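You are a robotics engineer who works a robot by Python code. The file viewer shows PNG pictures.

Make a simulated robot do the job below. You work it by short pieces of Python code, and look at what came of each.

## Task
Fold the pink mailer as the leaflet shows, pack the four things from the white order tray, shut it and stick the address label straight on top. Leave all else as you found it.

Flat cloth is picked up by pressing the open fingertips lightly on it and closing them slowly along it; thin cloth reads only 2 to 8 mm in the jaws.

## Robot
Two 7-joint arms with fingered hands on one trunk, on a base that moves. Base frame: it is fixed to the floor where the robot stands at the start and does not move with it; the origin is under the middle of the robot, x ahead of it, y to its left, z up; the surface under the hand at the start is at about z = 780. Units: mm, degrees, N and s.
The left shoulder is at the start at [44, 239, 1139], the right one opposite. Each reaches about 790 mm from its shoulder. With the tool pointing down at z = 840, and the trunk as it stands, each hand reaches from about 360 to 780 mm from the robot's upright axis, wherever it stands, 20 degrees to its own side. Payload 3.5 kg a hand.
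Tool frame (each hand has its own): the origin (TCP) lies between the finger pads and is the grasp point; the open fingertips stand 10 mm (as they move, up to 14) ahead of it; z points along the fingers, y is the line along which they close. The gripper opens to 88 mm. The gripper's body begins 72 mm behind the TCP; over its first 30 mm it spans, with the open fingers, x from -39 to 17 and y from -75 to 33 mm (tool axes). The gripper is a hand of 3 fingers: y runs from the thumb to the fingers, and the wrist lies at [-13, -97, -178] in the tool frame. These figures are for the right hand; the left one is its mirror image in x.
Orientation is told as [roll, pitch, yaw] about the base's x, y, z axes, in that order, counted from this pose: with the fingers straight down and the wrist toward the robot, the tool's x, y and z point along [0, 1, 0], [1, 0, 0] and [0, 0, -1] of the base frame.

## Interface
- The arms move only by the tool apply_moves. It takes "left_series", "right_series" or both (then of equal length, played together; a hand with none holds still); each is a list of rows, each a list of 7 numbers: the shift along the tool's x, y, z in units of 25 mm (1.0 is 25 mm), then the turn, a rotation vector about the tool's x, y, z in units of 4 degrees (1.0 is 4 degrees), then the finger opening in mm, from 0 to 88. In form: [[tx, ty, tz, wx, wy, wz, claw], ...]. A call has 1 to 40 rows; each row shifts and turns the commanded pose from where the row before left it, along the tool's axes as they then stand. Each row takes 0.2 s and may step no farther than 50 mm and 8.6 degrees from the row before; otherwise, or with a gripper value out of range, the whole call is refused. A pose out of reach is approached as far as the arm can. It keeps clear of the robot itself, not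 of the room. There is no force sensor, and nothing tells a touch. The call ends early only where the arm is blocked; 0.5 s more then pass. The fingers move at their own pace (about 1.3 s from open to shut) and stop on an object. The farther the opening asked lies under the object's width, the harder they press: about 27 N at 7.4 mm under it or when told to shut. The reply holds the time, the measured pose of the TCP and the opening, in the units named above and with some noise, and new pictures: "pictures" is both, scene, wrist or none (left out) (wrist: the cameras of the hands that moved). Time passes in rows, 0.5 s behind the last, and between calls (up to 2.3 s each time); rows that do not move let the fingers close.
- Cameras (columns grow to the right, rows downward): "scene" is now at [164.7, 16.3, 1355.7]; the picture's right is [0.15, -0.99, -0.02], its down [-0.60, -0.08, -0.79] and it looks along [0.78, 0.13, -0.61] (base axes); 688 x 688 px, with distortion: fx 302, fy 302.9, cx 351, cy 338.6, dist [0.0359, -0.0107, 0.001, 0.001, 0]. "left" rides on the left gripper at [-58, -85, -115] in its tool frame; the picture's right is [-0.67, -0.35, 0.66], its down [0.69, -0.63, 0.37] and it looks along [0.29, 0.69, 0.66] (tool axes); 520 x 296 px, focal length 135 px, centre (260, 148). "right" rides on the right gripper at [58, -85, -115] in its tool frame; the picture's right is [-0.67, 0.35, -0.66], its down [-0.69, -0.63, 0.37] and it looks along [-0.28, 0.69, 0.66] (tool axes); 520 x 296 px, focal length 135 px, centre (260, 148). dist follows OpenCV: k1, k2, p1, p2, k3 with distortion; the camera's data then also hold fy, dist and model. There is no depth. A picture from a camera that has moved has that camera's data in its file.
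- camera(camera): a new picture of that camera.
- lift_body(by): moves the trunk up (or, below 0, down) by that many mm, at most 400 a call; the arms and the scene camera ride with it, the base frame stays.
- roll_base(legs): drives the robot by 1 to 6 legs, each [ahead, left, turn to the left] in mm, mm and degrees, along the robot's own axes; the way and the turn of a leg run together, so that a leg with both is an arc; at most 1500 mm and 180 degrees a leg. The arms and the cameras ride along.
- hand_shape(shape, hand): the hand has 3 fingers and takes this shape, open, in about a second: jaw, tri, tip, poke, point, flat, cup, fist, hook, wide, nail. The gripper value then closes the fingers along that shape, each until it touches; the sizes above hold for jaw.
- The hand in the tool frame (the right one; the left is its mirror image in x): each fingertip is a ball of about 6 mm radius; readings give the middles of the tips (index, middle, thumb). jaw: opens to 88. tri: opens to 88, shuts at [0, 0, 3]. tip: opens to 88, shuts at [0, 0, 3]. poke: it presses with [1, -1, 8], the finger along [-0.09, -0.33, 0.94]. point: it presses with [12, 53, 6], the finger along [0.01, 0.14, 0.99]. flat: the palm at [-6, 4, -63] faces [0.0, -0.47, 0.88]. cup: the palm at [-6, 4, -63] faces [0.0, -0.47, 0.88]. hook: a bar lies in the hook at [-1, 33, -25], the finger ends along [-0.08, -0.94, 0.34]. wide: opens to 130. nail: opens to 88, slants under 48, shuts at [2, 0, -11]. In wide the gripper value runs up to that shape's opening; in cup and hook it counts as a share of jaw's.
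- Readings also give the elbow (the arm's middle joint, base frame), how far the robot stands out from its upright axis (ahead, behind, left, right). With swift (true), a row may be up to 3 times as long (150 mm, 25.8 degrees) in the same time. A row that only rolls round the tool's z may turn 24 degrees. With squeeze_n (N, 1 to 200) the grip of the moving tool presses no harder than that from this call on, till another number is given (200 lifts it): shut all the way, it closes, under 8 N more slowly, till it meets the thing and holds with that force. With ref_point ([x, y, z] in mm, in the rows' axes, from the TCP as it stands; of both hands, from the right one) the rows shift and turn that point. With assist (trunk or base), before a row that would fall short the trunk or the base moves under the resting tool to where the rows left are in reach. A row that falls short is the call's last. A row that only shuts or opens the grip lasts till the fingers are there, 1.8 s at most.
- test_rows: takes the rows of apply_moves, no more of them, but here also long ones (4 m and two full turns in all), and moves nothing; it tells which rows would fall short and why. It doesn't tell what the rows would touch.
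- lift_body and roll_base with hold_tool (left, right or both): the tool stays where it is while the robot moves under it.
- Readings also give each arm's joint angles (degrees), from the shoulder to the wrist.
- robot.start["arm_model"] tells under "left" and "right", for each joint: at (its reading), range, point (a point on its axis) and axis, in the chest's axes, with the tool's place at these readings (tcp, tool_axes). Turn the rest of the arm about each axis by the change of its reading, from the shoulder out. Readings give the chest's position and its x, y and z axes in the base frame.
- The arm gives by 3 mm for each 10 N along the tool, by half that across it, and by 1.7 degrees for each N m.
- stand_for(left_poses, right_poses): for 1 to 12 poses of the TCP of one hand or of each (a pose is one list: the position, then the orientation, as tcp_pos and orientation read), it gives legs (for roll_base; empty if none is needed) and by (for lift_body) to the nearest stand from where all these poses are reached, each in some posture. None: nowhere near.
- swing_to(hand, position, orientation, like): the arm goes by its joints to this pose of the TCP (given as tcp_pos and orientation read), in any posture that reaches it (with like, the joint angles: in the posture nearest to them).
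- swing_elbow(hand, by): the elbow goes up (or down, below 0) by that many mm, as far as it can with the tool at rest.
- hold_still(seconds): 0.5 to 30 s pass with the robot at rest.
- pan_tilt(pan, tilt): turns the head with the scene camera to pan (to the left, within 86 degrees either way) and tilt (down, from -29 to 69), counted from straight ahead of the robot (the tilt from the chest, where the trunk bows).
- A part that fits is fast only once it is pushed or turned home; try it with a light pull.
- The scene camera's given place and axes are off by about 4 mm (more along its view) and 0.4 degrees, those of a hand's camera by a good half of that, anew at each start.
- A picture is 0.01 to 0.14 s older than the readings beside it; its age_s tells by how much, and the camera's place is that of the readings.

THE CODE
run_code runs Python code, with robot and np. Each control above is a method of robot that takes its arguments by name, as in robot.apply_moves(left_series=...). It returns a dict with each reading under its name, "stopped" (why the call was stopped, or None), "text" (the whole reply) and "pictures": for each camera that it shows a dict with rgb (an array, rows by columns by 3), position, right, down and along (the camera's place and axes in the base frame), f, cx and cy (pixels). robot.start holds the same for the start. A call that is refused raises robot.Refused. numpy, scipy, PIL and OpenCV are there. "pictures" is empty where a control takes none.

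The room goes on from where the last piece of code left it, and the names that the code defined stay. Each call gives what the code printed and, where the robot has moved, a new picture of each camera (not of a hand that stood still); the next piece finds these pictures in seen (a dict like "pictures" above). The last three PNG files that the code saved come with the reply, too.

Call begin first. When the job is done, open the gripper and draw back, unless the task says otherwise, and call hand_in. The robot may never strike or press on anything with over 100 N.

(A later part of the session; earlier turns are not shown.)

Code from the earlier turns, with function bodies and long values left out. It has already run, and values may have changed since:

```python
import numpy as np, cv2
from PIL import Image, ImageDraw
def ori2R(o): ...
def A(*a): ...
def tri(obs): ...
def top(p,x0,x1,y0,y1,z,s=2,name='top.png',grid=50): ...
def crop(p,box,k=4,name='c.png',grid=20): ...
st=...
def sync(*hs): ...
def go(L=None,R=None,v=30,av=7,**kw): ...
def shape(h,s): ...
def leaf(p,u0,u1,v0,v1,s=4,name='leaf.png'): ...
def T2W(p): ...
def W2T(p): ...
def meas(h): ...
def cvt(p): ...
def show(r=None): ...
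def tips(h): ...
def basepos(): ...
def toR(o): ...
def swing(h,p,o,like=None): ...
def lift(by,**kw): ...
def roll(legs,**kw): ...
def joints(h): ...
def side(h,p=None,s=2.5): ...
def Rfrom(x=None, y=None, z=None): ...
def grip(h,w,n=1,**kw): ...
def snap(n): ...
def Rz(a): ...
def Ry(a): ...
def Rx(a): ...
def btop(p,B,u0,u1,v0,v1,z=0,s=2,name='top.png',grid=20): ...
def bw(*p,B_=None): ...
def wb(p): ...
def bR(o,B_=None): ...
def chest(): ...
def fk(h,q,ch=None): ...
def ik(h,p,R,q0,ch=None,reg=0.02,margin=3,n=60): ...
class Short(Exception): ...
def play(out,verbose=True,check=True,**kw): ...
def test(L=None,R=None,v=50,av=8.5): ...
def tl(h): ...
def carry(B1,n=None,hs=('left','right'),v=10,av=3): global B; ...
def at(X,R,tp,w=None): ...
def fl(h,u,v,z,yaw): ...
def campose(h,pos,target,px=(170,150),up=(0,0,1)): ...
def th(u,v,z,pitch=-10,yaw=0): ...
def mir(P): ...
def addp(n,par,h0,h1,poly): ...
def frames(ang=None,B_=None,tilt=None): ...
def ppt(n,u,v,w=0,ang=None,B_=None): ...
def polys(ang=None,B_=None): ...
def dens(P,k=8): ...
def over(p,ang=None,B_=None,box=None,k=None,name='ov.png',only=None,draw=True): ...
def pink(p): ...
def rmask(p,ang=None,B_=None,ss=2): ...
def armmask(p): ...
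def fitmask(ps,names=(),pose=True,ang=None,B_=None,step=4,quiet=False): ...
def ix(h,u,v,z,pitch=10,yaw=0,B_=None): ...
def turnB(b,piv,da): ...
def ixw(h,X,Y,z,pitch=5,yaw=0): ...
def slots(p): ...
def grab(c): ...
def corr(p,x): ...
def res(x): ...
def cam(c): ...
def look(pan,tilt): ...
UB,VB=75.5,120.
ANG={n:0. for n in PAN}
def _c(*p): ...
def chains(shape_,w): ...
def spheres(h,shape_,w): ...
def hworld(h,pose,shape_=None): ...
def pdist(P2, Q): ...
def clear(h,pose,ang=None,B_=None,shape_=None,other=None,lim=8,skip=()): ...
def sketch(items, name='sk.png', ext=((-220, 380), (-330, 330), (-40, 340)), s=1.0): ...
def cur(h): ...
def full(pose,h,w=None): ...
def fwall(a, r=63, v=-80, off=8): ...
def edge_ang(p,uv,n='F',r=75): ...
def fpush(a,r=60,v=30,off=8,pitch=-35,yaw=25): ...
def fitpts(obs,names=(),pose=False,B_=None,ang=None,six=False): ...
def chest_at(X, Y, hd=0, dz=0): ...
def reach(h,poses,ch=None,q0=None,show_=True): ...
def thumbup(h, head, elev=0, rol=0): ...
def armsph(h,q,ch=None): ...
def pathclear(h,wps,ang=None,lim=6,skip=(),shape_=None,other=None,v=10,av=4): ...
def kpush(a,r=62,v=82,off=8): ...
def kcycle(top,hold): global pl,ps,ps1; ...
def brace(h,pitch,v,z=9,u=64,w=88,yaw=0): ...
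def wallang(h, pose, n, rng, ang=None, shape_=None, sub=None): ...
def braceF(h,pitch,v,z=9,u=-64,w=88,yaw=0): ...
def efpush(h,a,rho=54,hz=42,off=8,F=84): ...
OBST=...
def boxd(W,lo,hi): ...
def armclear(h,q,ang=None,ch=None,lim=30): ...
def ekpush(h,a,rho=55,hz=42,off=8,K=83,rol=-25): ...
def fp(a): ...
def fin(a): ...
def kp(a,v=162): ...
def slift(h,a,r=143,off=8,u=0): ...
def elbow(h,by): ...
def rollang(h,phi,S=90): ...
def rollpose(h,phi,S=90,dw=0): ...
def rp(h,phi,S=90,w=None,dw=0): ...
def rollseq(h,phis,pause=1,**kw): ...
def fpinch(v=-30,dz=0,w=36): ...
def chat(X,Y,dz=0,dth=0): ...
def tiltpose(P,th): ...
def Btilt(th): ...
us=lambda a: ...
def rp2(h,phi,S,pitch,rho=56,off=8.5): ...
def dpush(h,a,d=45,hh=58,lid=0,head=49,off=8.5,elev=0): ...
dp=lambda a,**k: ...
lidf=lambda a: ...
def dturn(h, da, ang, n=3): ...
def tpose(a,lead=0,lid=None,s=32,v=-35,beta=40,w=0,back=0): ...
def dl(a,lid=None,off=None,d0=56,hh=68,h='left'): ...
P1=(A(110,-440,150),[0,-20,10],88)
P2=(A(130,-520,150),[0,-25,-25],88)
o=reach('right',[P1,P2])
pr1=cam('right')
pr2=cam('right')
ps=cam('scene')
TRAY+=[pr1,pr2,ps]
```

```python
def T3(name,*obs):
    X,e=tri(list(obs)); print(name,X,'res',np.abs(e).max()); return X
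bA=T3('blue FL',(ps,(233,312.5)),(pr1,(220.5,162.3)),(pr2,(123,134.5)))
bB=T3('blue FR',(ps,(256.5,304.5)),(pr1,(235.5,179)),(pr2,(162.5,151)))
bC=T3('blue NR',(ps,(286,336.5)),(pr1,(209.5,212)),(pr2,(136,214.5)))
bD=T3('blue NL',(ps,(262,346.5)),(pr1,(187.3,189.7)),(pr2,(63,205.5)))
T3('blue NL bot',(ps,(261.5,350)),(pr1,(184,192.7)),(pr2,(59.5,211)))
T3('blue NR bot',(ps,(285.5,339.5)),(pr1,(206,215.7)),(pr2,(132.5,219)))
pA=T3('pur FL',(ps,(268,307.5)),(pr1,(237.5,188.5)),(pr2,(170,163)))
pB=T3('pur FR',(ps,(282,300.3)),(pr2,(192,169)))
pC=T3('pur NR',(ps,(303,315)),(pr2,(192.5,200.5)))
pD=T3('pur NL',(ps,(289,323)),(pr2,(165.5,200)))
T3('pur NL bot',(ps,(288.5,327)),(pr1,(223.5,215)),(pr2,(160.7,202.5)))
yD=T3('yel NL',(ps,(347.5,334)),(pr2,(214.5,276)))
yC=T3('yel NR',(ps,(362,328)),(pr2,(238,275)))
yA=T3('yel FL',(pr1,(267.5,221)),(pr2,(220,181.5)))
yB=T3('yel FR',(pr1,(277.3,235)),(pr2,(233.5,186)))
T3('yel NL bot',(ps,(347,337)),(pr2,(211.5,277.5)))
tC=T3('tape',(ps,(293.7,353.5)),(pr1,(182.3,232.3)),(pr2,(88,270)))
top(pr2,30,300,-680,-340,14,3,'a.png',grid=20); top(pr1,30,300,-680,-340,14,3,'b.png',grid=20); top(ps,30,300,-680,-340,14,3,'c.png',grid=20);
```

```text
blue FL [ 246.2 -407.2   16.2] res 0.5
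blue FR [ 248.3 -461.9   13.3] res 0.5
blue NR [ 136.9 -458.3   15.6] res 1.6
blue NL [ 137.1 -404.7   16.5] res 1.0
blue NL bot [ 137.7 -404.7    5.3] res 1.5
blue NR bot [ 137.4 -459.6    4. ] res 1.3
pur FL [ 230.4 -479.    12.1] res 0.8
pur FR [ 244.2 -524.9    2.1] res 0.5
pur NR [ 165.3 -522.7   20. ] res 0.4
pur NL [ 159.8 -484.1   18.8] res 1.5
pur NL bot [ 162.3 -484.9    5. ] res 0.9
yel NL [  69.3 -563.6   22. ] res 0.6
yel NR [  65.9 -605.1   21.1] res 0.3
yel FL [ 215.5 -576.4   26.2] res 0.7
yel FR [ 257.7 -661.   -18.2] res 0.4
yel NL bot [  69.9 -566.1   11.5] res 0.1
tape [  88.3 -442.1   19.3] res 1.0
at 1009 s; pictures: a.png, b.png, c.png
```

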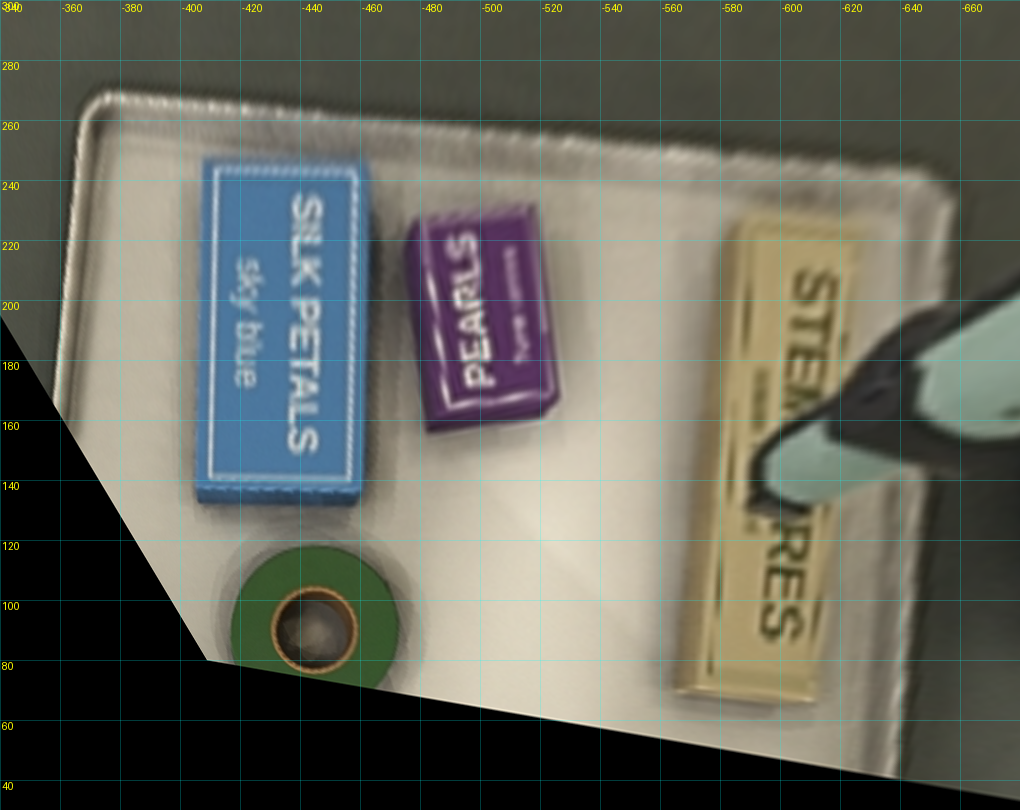

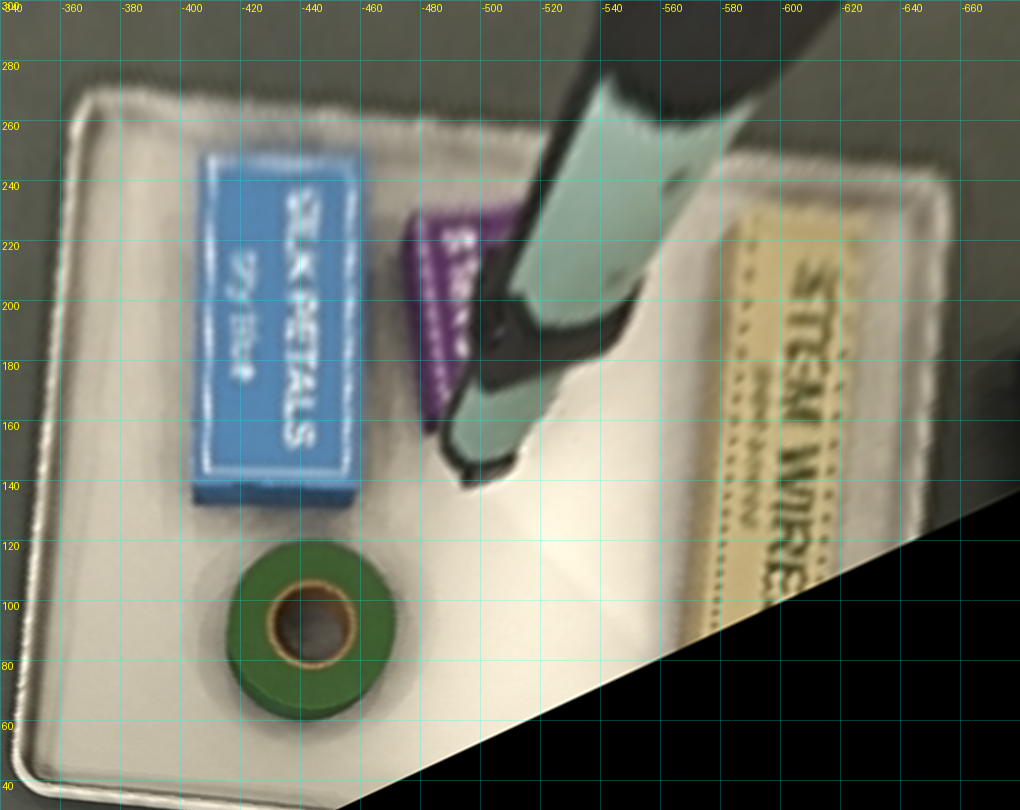

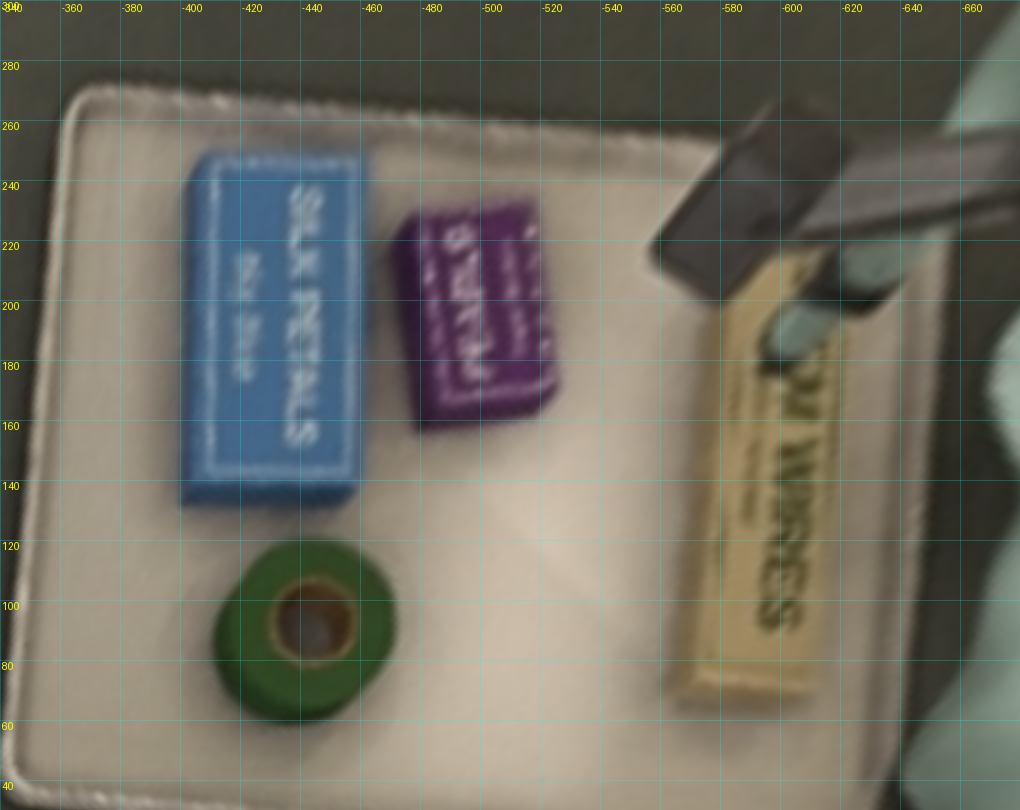

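```python
IT=dict(blue=dict(c=A(192,-433),hd=-1.5,L=110,W=55,top=16),pur=dict(c=A(194,-500),hd=7,L=65,W=40,top=19),yel=dict(c=A(150,-597),hd=-6.5,L=160,W=40,top=14),tape=dict(c=A(89,-443),hd=0,L=56,W=56,top=17.5))
P3=(A(70,-610,190),[0,-15,-45],88); P4=(A(150,-640,210),[0,0,-40],88)
o=reach('right',[P3,P4]); print([armclear('right',q,lim=90) for q,e in o])
go(R=[P3],v=20); pr3=cam('right'); print(W2T(st.r['right_elbow']))
go(R=[P4],v=20); pr4=cam('right'); print(W2T(st.r['right_elbow']))
ps=cam('scene')
crop(pr3,(0,0,520,296),2.3,'a.png'); crop(pr4,(0,0,520,296),2.3,'b.png');
```

```text
r [  34   57   26  127   94 -161  114] e0 elbow [-188. -614.  111.] wrist [  -7. -551.  303.]
   r [  57   56   20   94   91 -158   95] e0 elbow [-104. -584.  158.] wrist [  93. -609.  344.]
[{}, {}]
t=1010.8 | L [ 13.4 121.8 189.6] [ -0.2 -15.3 -50.4] w61.6 | R [  69.9 -608.3  189.5] [ -0.  -15.2 -45. ] w87.8 
   err right [-0.1  1.7 -0.5] [-0.1 -0.1  0. ] q [  34   58   26  127   96 -161  116]
[-190.4 -618.5  116.3]
t=1012.3 | L [ 12.4 121.2 190.9] [ -0.2 -15.3 -50.4] w61.6 | R [ 150.7 -637.9  208. ] [  0.1   0.3 -40. ] w87.8 
   err right [ 0.7  2.1 -2. ] [0.3 0.2 0. ] q [  52   71    8   94   96 -138   94]
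[-147.8 -627.4  203.2]
at 1012 s; pictures: scene, right, a.png, b.png
```

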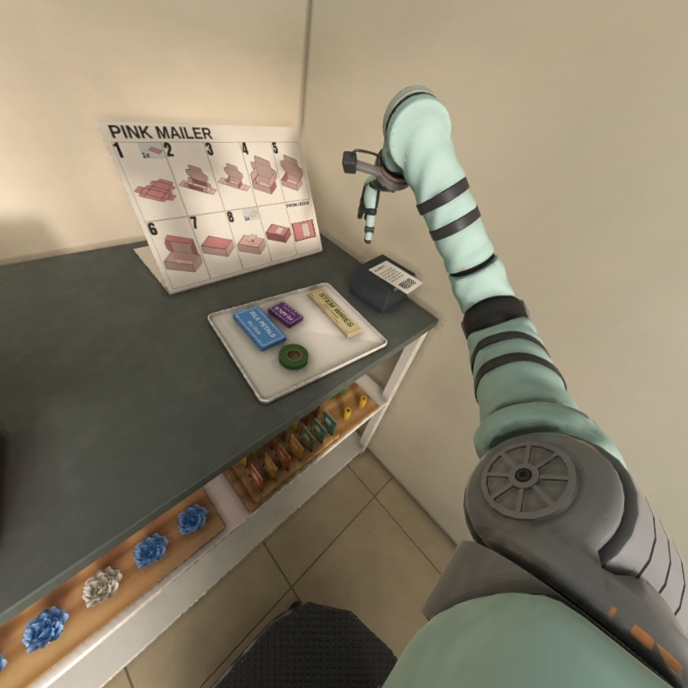

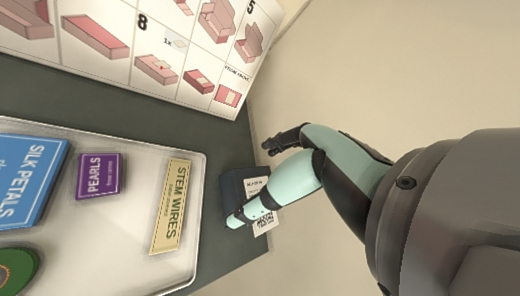

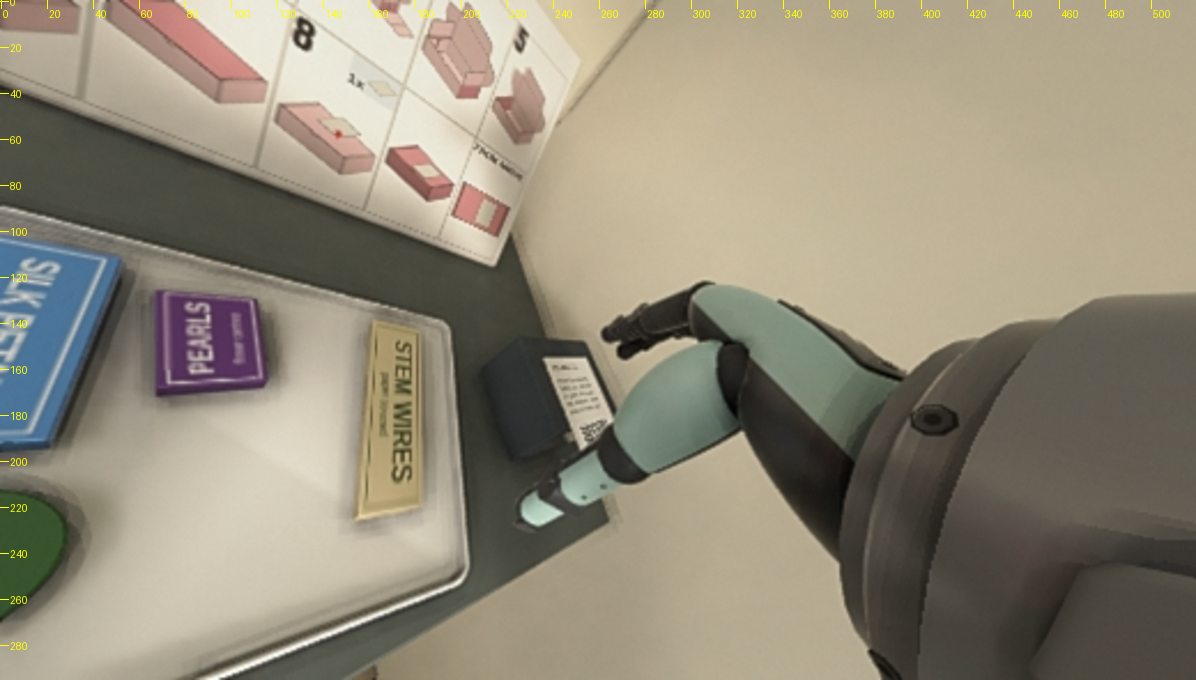

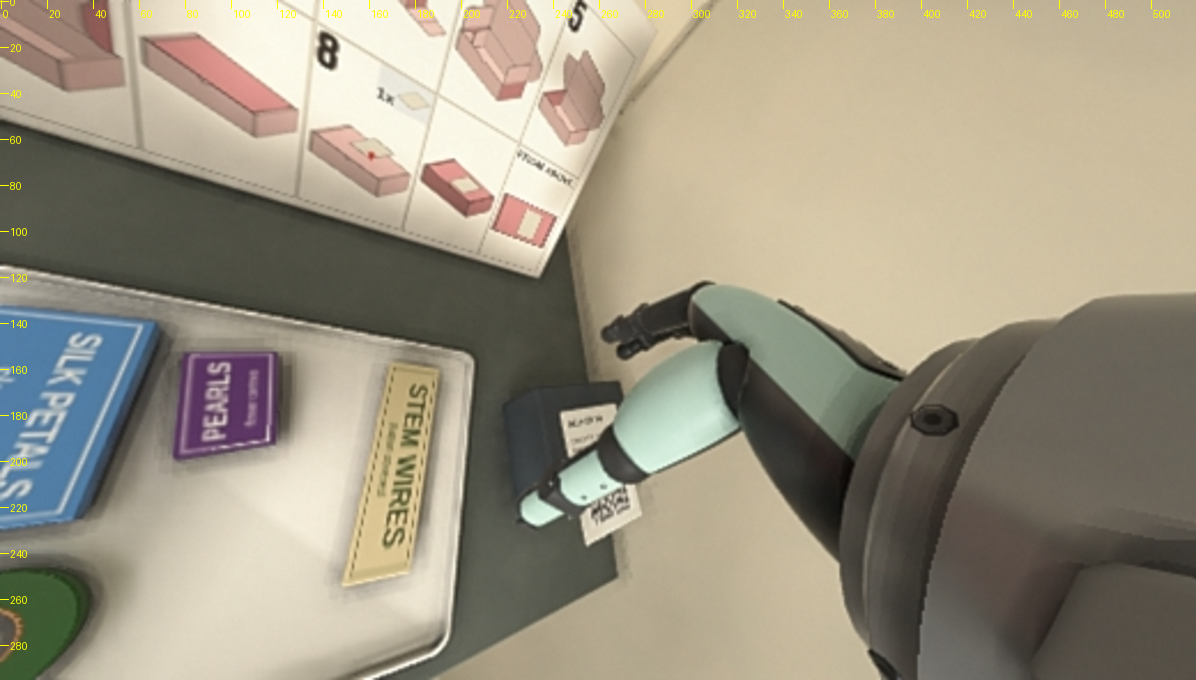

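```python
LAB=[pr2,pr3,pr4,ps]
ims=[crop(ps,(340,240,440,325),6,None,grid=10),crop(pr2,(240,190,340,275),6,None,grid=10),crop(pr3,(195,135,295,220),6,None,grid=10),crop(pr4,(205,158,305,243),6,None,grid=10)]
Image.fromarray(np.vstack([np.hstack([np.array(i) for i in ims[:2]]),np.hstack([np.array(i) for i in ims[2:]])])).save('a.png')
```

```text
at 1012 s; pictures: a.png
```

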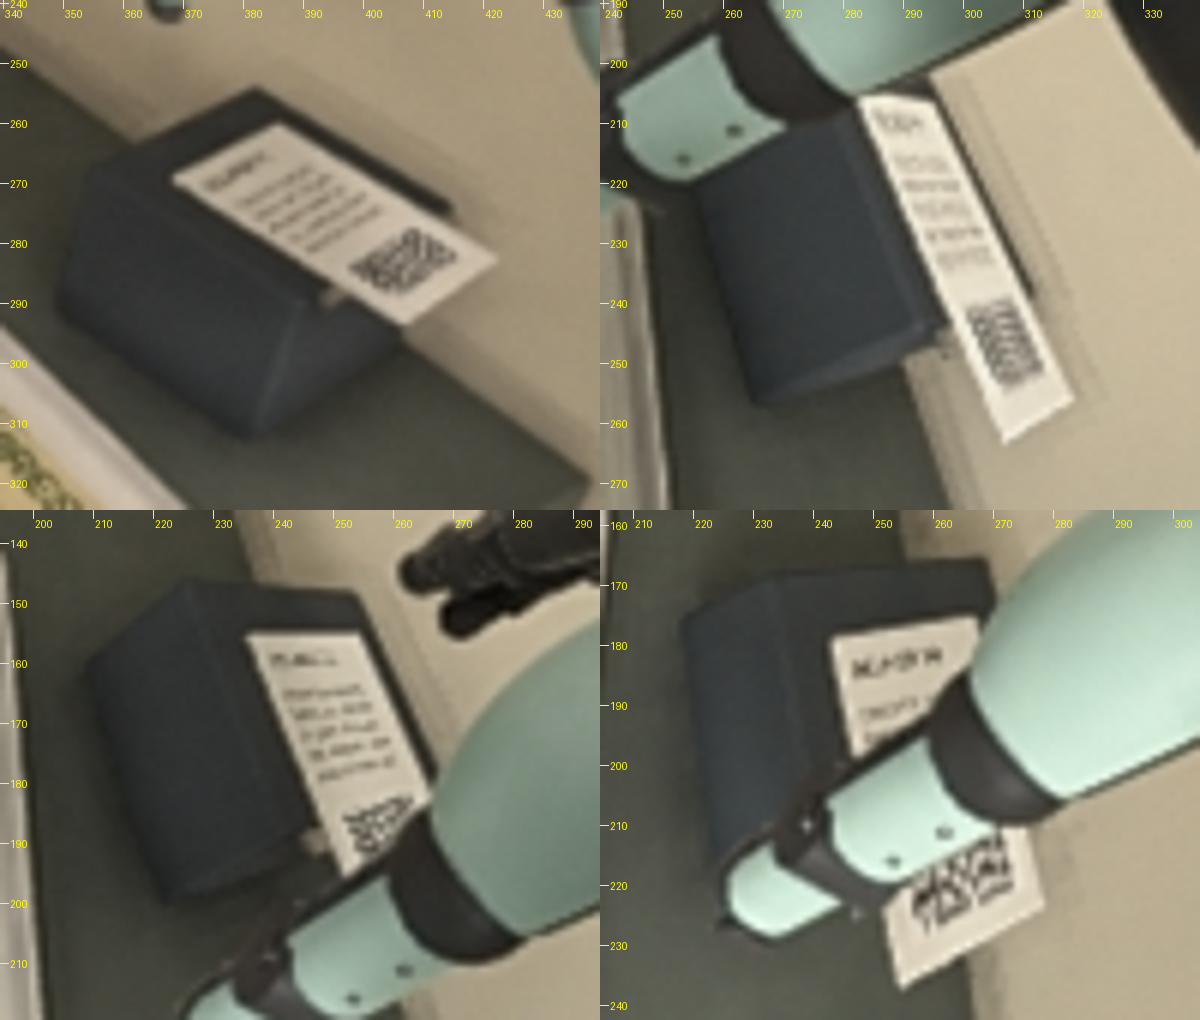

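```python
lFL=T3('lab FL',(ps,(368,269)),(pr2,(282.3,205.5)),(pr3,(235.3,155.3)),(pr4,(243,178.7)))
lFR=T3('lab FR',(ps,(386,259.8)),(pr2,(295,206.3)),(pr3,(254.5,155)),(pr4,(267.3,175.2)))
lNL=T3('lab NL',(ps,(406.5,293.7)),(pr2,(306.7,263.3)),(pr4,(254.5,237.5)))
lNR=T3('lab NR',(ps,(422.7,282.5)),(pr2,(318.5,255.8)),(pr4,(278.5,223.3)))
T3('prn top FL',(ps,(355,268)),(pr3,(225.5,145.7)),(pr4,(233,168.5)))
T3('prn top FR',(ps,(382,253.7)),(pr3,(254,147.7)),(pr4,(268.5,165.5)))
T3('prn top NL',(ps,(389,290)),(pr2,(292.5,243.5)),(pr3,(240.5,188)))
T3('prn top NR',(ps,(414.5,274)),(pr2,(311.5,237.5)))
T3('prn bot NL',(ps,(381,312.7)),(pr2,(266,257.5)),(pr3,(222,200.5)))
T3('lip L',(ps,(393.5,290)),(pr2,(295.5,247)),(pr3,(245.5,191)))
T3('table corner',(ps,(437.5,319.5)),(pr3,(264.5,225.5)),(pr4,(268,250)))
print(np.linalg.norm(lFL-lNL),np.linalg.norm(lFR-lNR),np.linalg.norm(lFL-lFR),np.linalg.norm(lNL-lNR))
top(pr3,30,300,-680,-340,14,3,'a.png',grid=20); top(pr4,30,300,-680,-340,14,3,'b.png',grid=20);
```

```text
lab FL [ 171.3 -719.    74.9] res 2.0
lab FR [ 179.7 -795.6   76. ] res 0.7
lab NL [  57.4 -729.6   74.8] res 1.2
lab NR [  65.4 -805.1   75. ] res 1.1
prn top FL [ 196.7 -697.8   71.9] res 0.8
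prn top FR [ 205.7 -805.9   77.5] res 0.5
prn top NL [  90.3 -705.1   73. ] res 1.3
prn top NR [ 101.  -817.3   74. ] res 0.1
prn bot NL [  87.5 -703.2    6.6] res 1.3
lip L [  84.2 -716.4   72.1] res 1.0
table corner [  -2.7 -830.2   -2.5] res 1.0
114.43424496413932 114.66920489457296 77.0704890977879 75.87090590984906
at 1012 s; pictures: a.png, b.png
```

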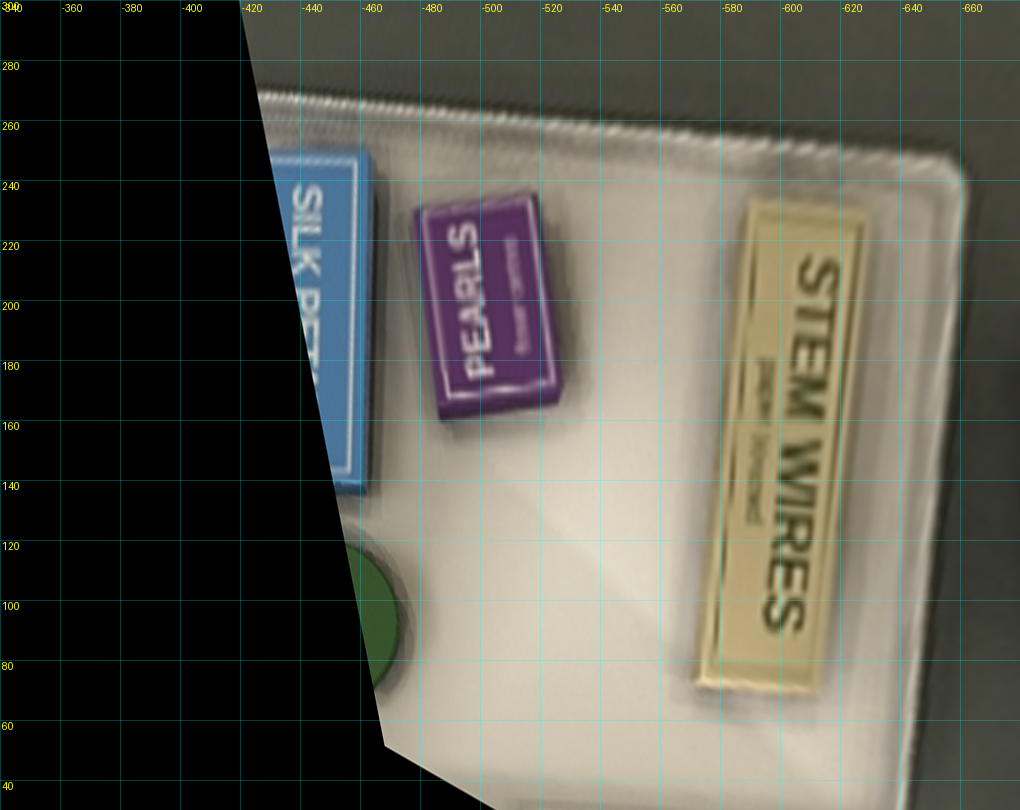

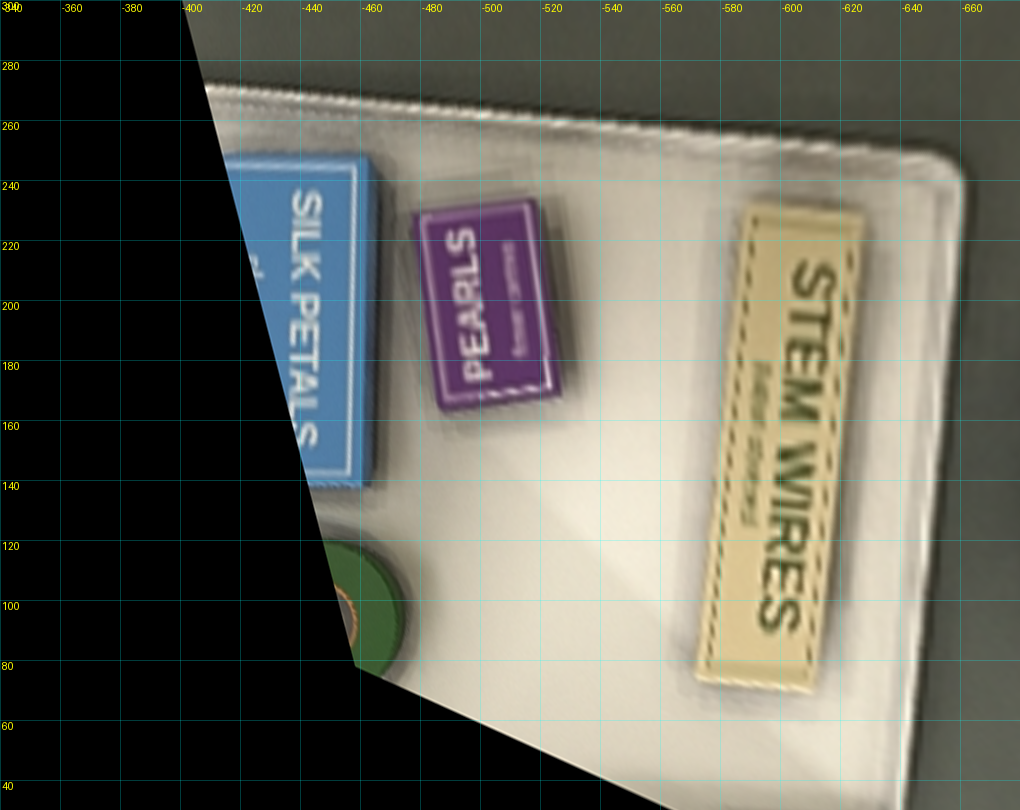

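```python
OBST.append(('printer',(55,-822,0),(208,-695,78)))
go(R=[(A(120,-500,170),[0,-10,0],88)],verbose=False)
ps=look(15,40); pl=cam('left')
La=fpinch(-20,70,36); Lb=fpinch(-20,0,36)
print(pathclear('left',[La,Lb],lim=15))
o=reach('left',[La,Lb]); print([armclear('left',q) for q,e in o])
go(L=[La],v=20)
pl=cam('left'); over(pl,name='b.png'); over(ps,name='a.png');
```

```text
{}
   l [  70   80  -38  138   96 -100   96] e0 elbow [-126.  362.  257.] wrist [  2.  90. 261.]
   l [ 59  75 -41 139  79 -95  95] e0 elbow [-134.  363.  211.] wrist [  2.  90. 191.]
[{}, {}]
t=1017.4 | L [ 64.2  66.2 125.3] [  0.2   0.3 -10. ] w36.3 | R [ 120.  -499.2  169.4] [ 0.2 -9.9 -0.1] w87.8 
   err left [ 1.5  0.2 -1.5] [0.2 0.3 0.1] q [  71   79  -38  139   97 -101   97]
at 1017 s; pictures: scene, right, left, b.png, a.png
```

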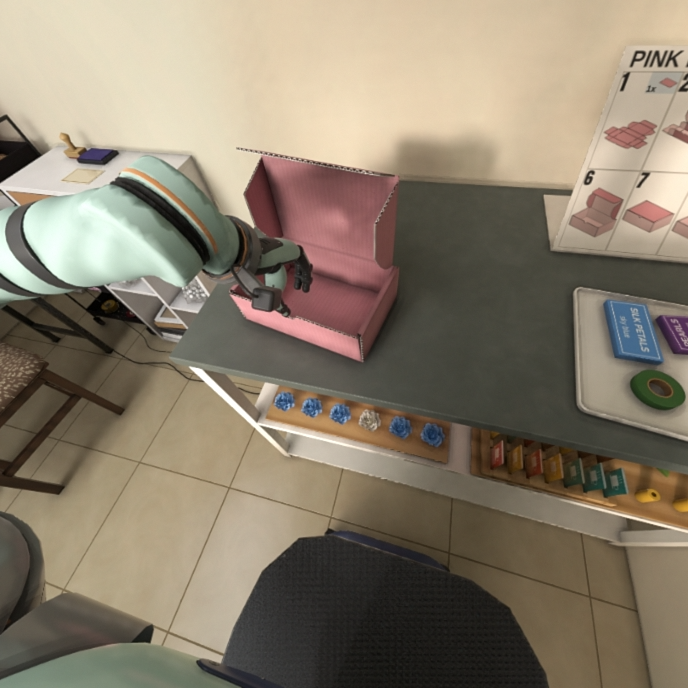

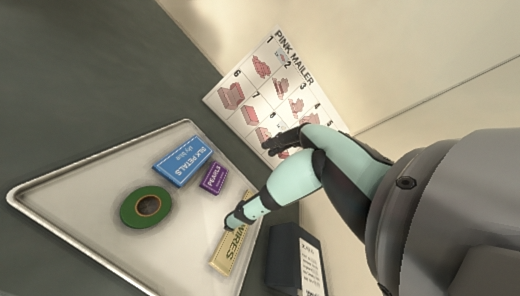

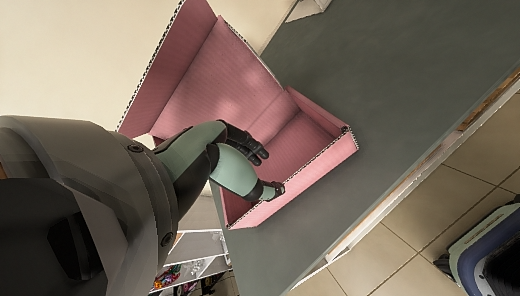

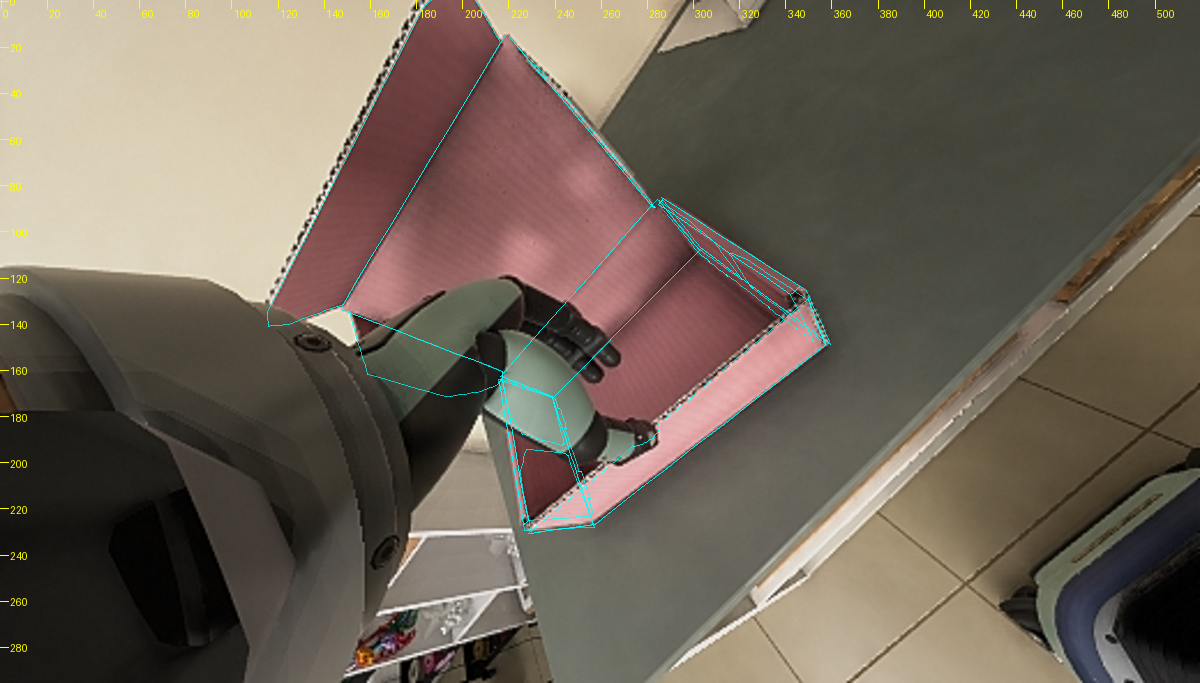

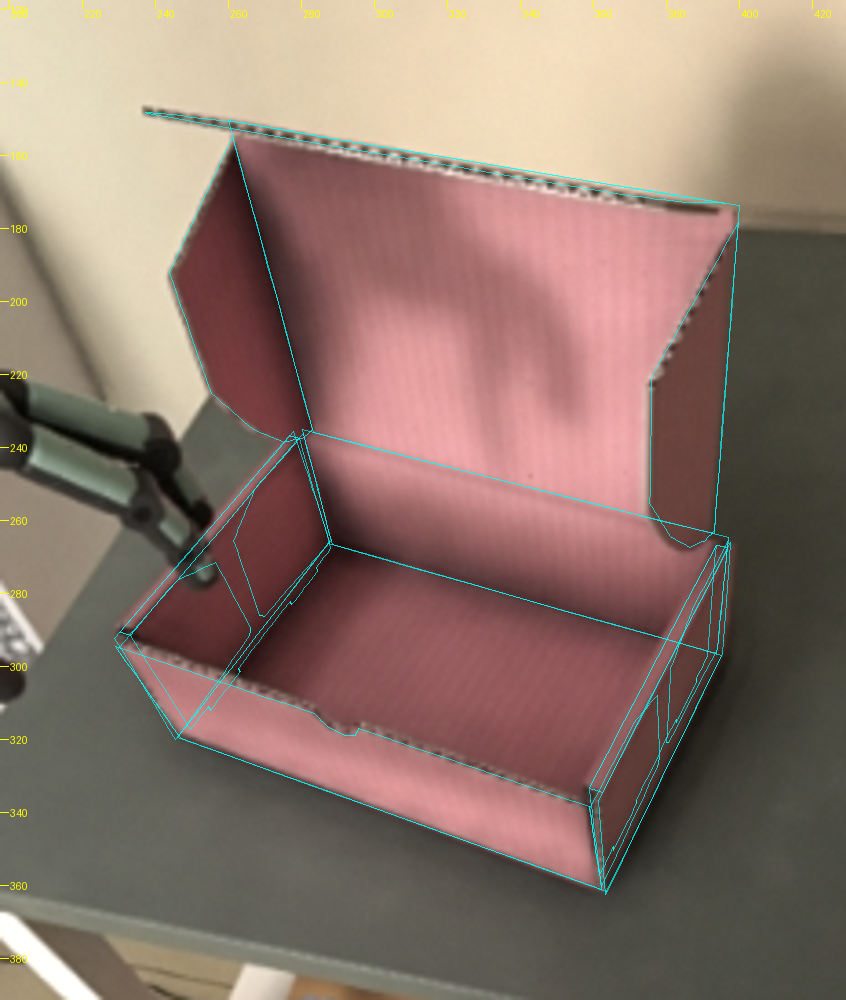

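```python
go(L=[Lb],v=15,verbose=False)
grip('left',0,squeeze_n=18)
print(wb(tips('left')))
go(L=[st.cmd['left'][0]+A(0,0,1.5)],verbose=False)
carry((128,-150,0),hs=('left',),v=10,av=2)
go(L=[st.cmd['left'][0]+A(0,0,-1.5)],verbose=False)
grip('left',40)
go(L=[st.cmd['left'][0]+A(0,0,65),(A(30,60,170),[0,-10,-45],60)],v=25)
ps=look(-10,40); pl=cam('left'); pr=cam('right')
over(ps,name='a.png'); over(pl,name='b.png');
```

```text
[[-75.5 -25.6  51.9]
 [-74.6 -10.6  51.8]
 [-86.2 -21.4  53.9]]
t=1027.3 | L [  50.1 -171.5   56.8] [ 0.1  0.3 -0.2] w0.3 | R [ 120.1 -499.5  169.1] [ 0.2 -9.9 -0.1] w87.8 
   err left [ 2.  -1.5 -1.5] [ 0.1  0.3 -0.2] q [  94   28  -70  118   96 -133  151]
t=1032.7 | L [ 29.4  60.3 170.5] [ -0.2 -10.  -44.6] w58.3 | R [ 121.  -498.8  169.3] [ 0.2 -9.9 -0.1] w87.8 
   err left [-0.6  0.3  0.5] [-0.1  0.1  0.3] q [  44   60    6  139  114 -107   54]
at 1034 s; pictures: scene, left, a.png, b.png
```

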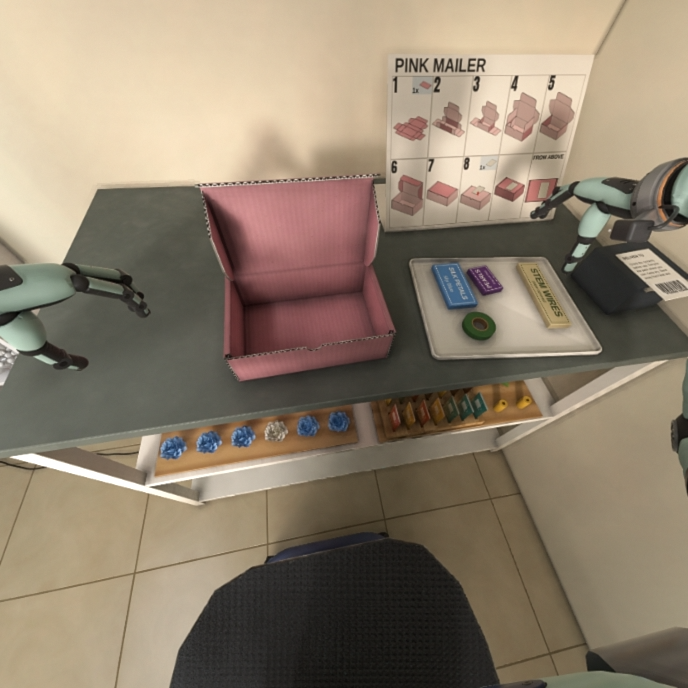

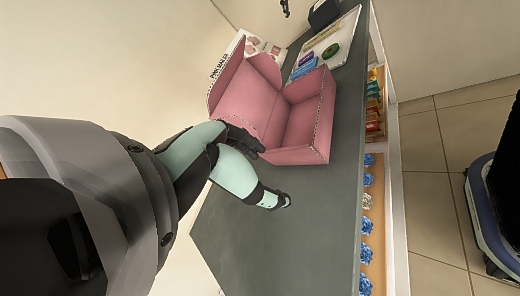

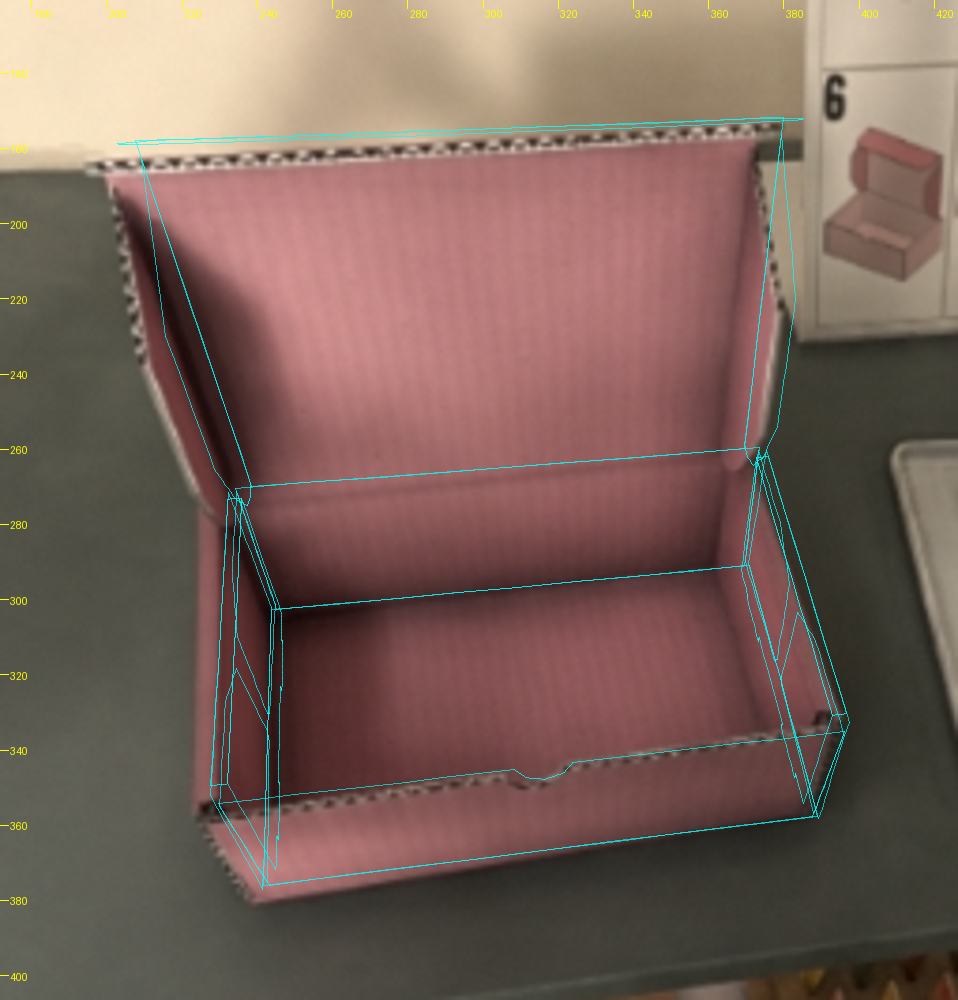

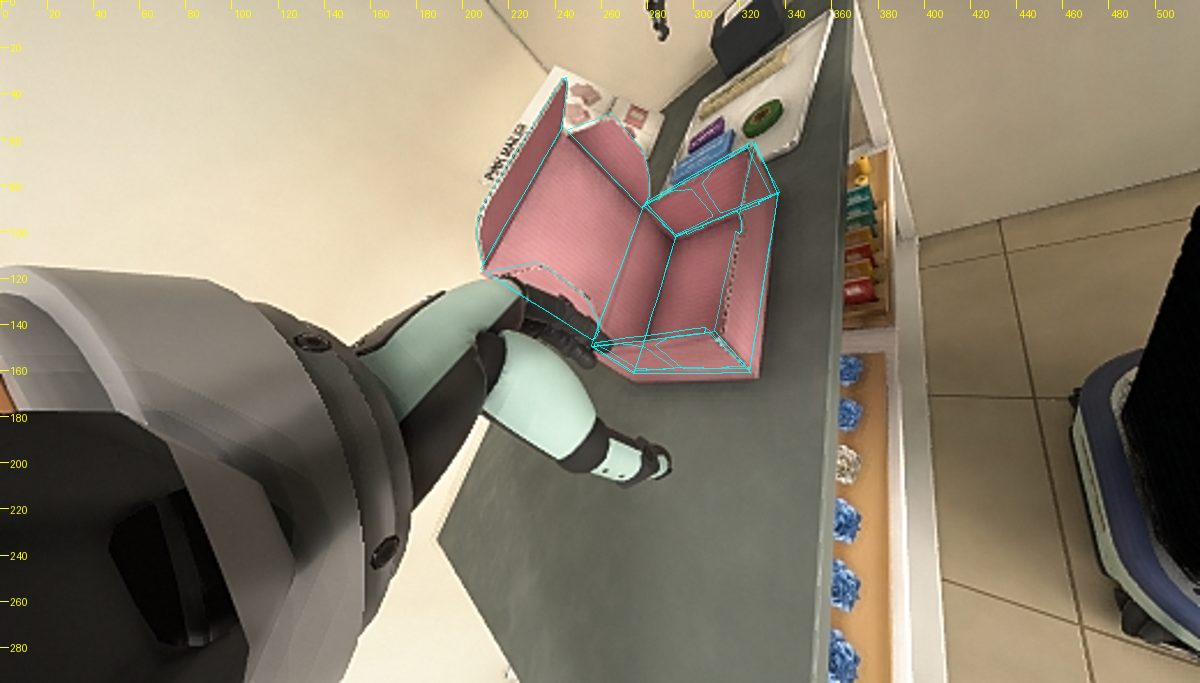

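```python
obs=[(ps,(238.5,381),'base',(-UB,VB)),(ps,(387.5,357.5),'base',(-UB,-VB)),(ps,(199.5,186),'lid',(298,110.5)),(ps,(373,176),'lid',(298,-110.5)),(ps,(208.5,238),'dL',(269,176)),(ps,(379.5,224),'dR',(269,-176)),(pl,(329,163.5),'base',(-UB,VB+2)),(pl,(275,165),'base',(UB,VB+2)),(pl,(337.5,83),'base',(-UB,-VB)),(ps,(225,359),'F',(-150.5,117.5)),(ps,(394,333.5),'F',(-150.5,-117.5))]
a2,B2=fitpts(obs,('lid','F','dL','dR'),pose=True); B=B2.copy(); ANG.update(lid=a2['lid'],F=a2['F'])
IT['yel'].update(c=A(151,-599),hd=-6.3); IT['pur'].update(c=A(196,-500),hd=7.5); IT['blue'].update(c=A(193,-433.5)); IT['tape'].update(c=A(89,-443))
def pickpose(n,yaw,dz=0,w=None,z=14):
    it=IT[n]; return (A(*it['c'],z+dz),ori2R([0,0,yaw]),w)
picks=dict(yel=83.7,pur=7.5,blue=88.5,tape=75)
for X,Y in ((-402,-124),(-390,-200),(-390,-260)):
    ch=chat(X,Y); print('base',X,Y)
    for n,y in list(picks.items())+[('yel',-96.3)]:
        o=reach('right',[pickpose(n,y/2,100),pickpose(n,y,100),pickpose(n,y)],ch,show_=False); q,e=o[-1]
        print('  ',n,np.round(q).astype(int),round(e),'elbow',np.round(fk('right',q,ch)[2][3]),armclear('right',q,ch=ch,lim=70))
    o=reach('right',[(bw(-60,0,110),bR([0,0,0])),(bw(0,60,14),bR([0,0,0]))],ch,show_=False); q,e=o[-1]; print('   place',np.round(q).astype(int),round(e),armclear('right',q,ch=ch))
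```

```text
fit B [ 122.7 -143.5    2. ] {'lid': 3.4, 'F': 88.6, 'dL': 94.4, 'dR': 94.9} res [ 0.3  0.9 -0.5  0.9 -1.2 -1.5  1.1 -1.5  0.1  0.9  0.   0.5 -0.7 -0.1  0.5 -0.1 -0.6  1.   1.4 -0.4 -0.7  0.7]
base -402 -124
   yel [  57   48   23   50  130 -160  -25] 0 elbow [ -91. -558.  129.] {'printer': 35}
   pur [  40   38   12   97   71 -107   33] 0 elbow [-146. -534.   46.] {'table': 66, 'tray': 57}
   blue [  59   35   10   66  122 -145  -19] 0 elbow [ -66. -495.   97.] {'table': 61, 'tray': 48}
   tape [  36   38   16  102  128 -140    1] 0 elbow [-166. -540.   37.] {'tray': 67}
   yel [  88   79  -85   89  105 -115  167] 0 elbow [-103. -606.  282.] {}
   place [  74   18  -54  102   68 -127  118] 0 {'F': 29}
base -390 -200
   yel [  48   44   16   73  134 -151  -15] 0 elbow [-105. -627.   87.] {'tray': 57, 'printer': 31}
   pur [  40   37    1  106   69 -109   48] 0 elbow [-131. -603.   42.] {'table': 58, 'tray': 53}
   blue [  57   30    4   78  119 -139  -12] 0 elbow [ -59. -549.   75.] {'table': 38, 'tray': 31}
   tape [  36   33    8  112  120 -135    9] 0 elbow [-150. -590.   22.] {'table': 59, 'tray': 56}
   yel [ 129   61 -144   96  118  -83  169] 0 elbow [ -38. -587.  392.] {}
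   place [  82    8  -59   89   68 -124  122] 0 {'F': 29}
base -390 -260
   yel [  47   39   13   83  131 -146  -10] 0 elbow [-105. -669.   69.] {'table': 60, 'tray': 47, 'printer': 18}
   pur [  44   37   -9  109   67 -110   58] 0 elbow [-113. -651.   48.] {'table': 55, 'tray': 49}
   blue [  59   25   -1   80  113 -133  -10] 0 elbow [ -52. -582.   70.] {'table': 30, 'tray': 26}
   tape [  39   29    1  114  113 -131   13] 0 elbow [-135. -625.   16.] {'table': 50, 'tray': 50}
   yel [ 131   52 -144   95  126  -82  169] 11 elbow [ -20. -605.  399.] {}
   place [  89   -2  -62   74   65 -116  119] 0 {'F': 29}
at 1034 s; pictures: none, as the robot has not moved
```

```python
bp=basepos()
r=roll([[-388-bp[0],-185-bp[1],-bp[2]]])
print(W2T(st.r['right_elbow']))
Pa=pickpose('yel',83.7,90,w=54,z=15)
o=reach('right',[pickpose('yel',40,110),Pa,pickpose('yel',83.7,z=15)]); print([armclear('right',q,lim=80) for q,e in o])
go(R=[pickpose('yel',40,110,w=70),Pa],v=25)
print(W2T(st.r['right_elbow']),armclear('right',joints('right'),lim=90))
pr=cam('right'); ps=cam('scene')
top(pr,30,300,-700,-450,14,3,'a.png',grid=20);
```

```text
t=1035.6 | L [ 44.2  -1.4 170.6] [ -0.2 -10.  -44.8] w58.3 | R [ 132.7 -560.4  170.7] [ 0.2 -9.9 -0.1] w87.8 
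base [-388.6 -190.     0.2]
[-152.4 -661.4  105.5]
   r [  44   53   22   94  119 -132   21] e0 elbow [-129. -651.  111.] wrist [ 110. -650.  258.]
   r [  55   58    7   72  151 -151   -7] e0 elbow [ -99. -651.  152.] wrist [ 157. -664.  239.]
   r [  48   45   17   71  136 -153  -15] e0 elbow [-104. -617.   92.] wrist [ 157. -664.  149.]
[{}, {'rwall': 74}, {'table': 77, 'rwall': 74, 'tray': 60, 'printer': 35}]
t=1039.3 | L [ 44.3  -1.6 170.6] [ -0.2 -10.  -44.8] w58.3 | R [ 151.7 -597.9  103.9] [-0.1  0.1 83.8] w54.1 
   err right [ 0.7  1.1 -1.1] [-0.1 -0.1  0.2] q [  54   62    1   73  149 -140  -16]
[-111.2 -661.1  166.8] {'rwall': 74}
at 1039 s; pictures: scene, right, left, a.png
```

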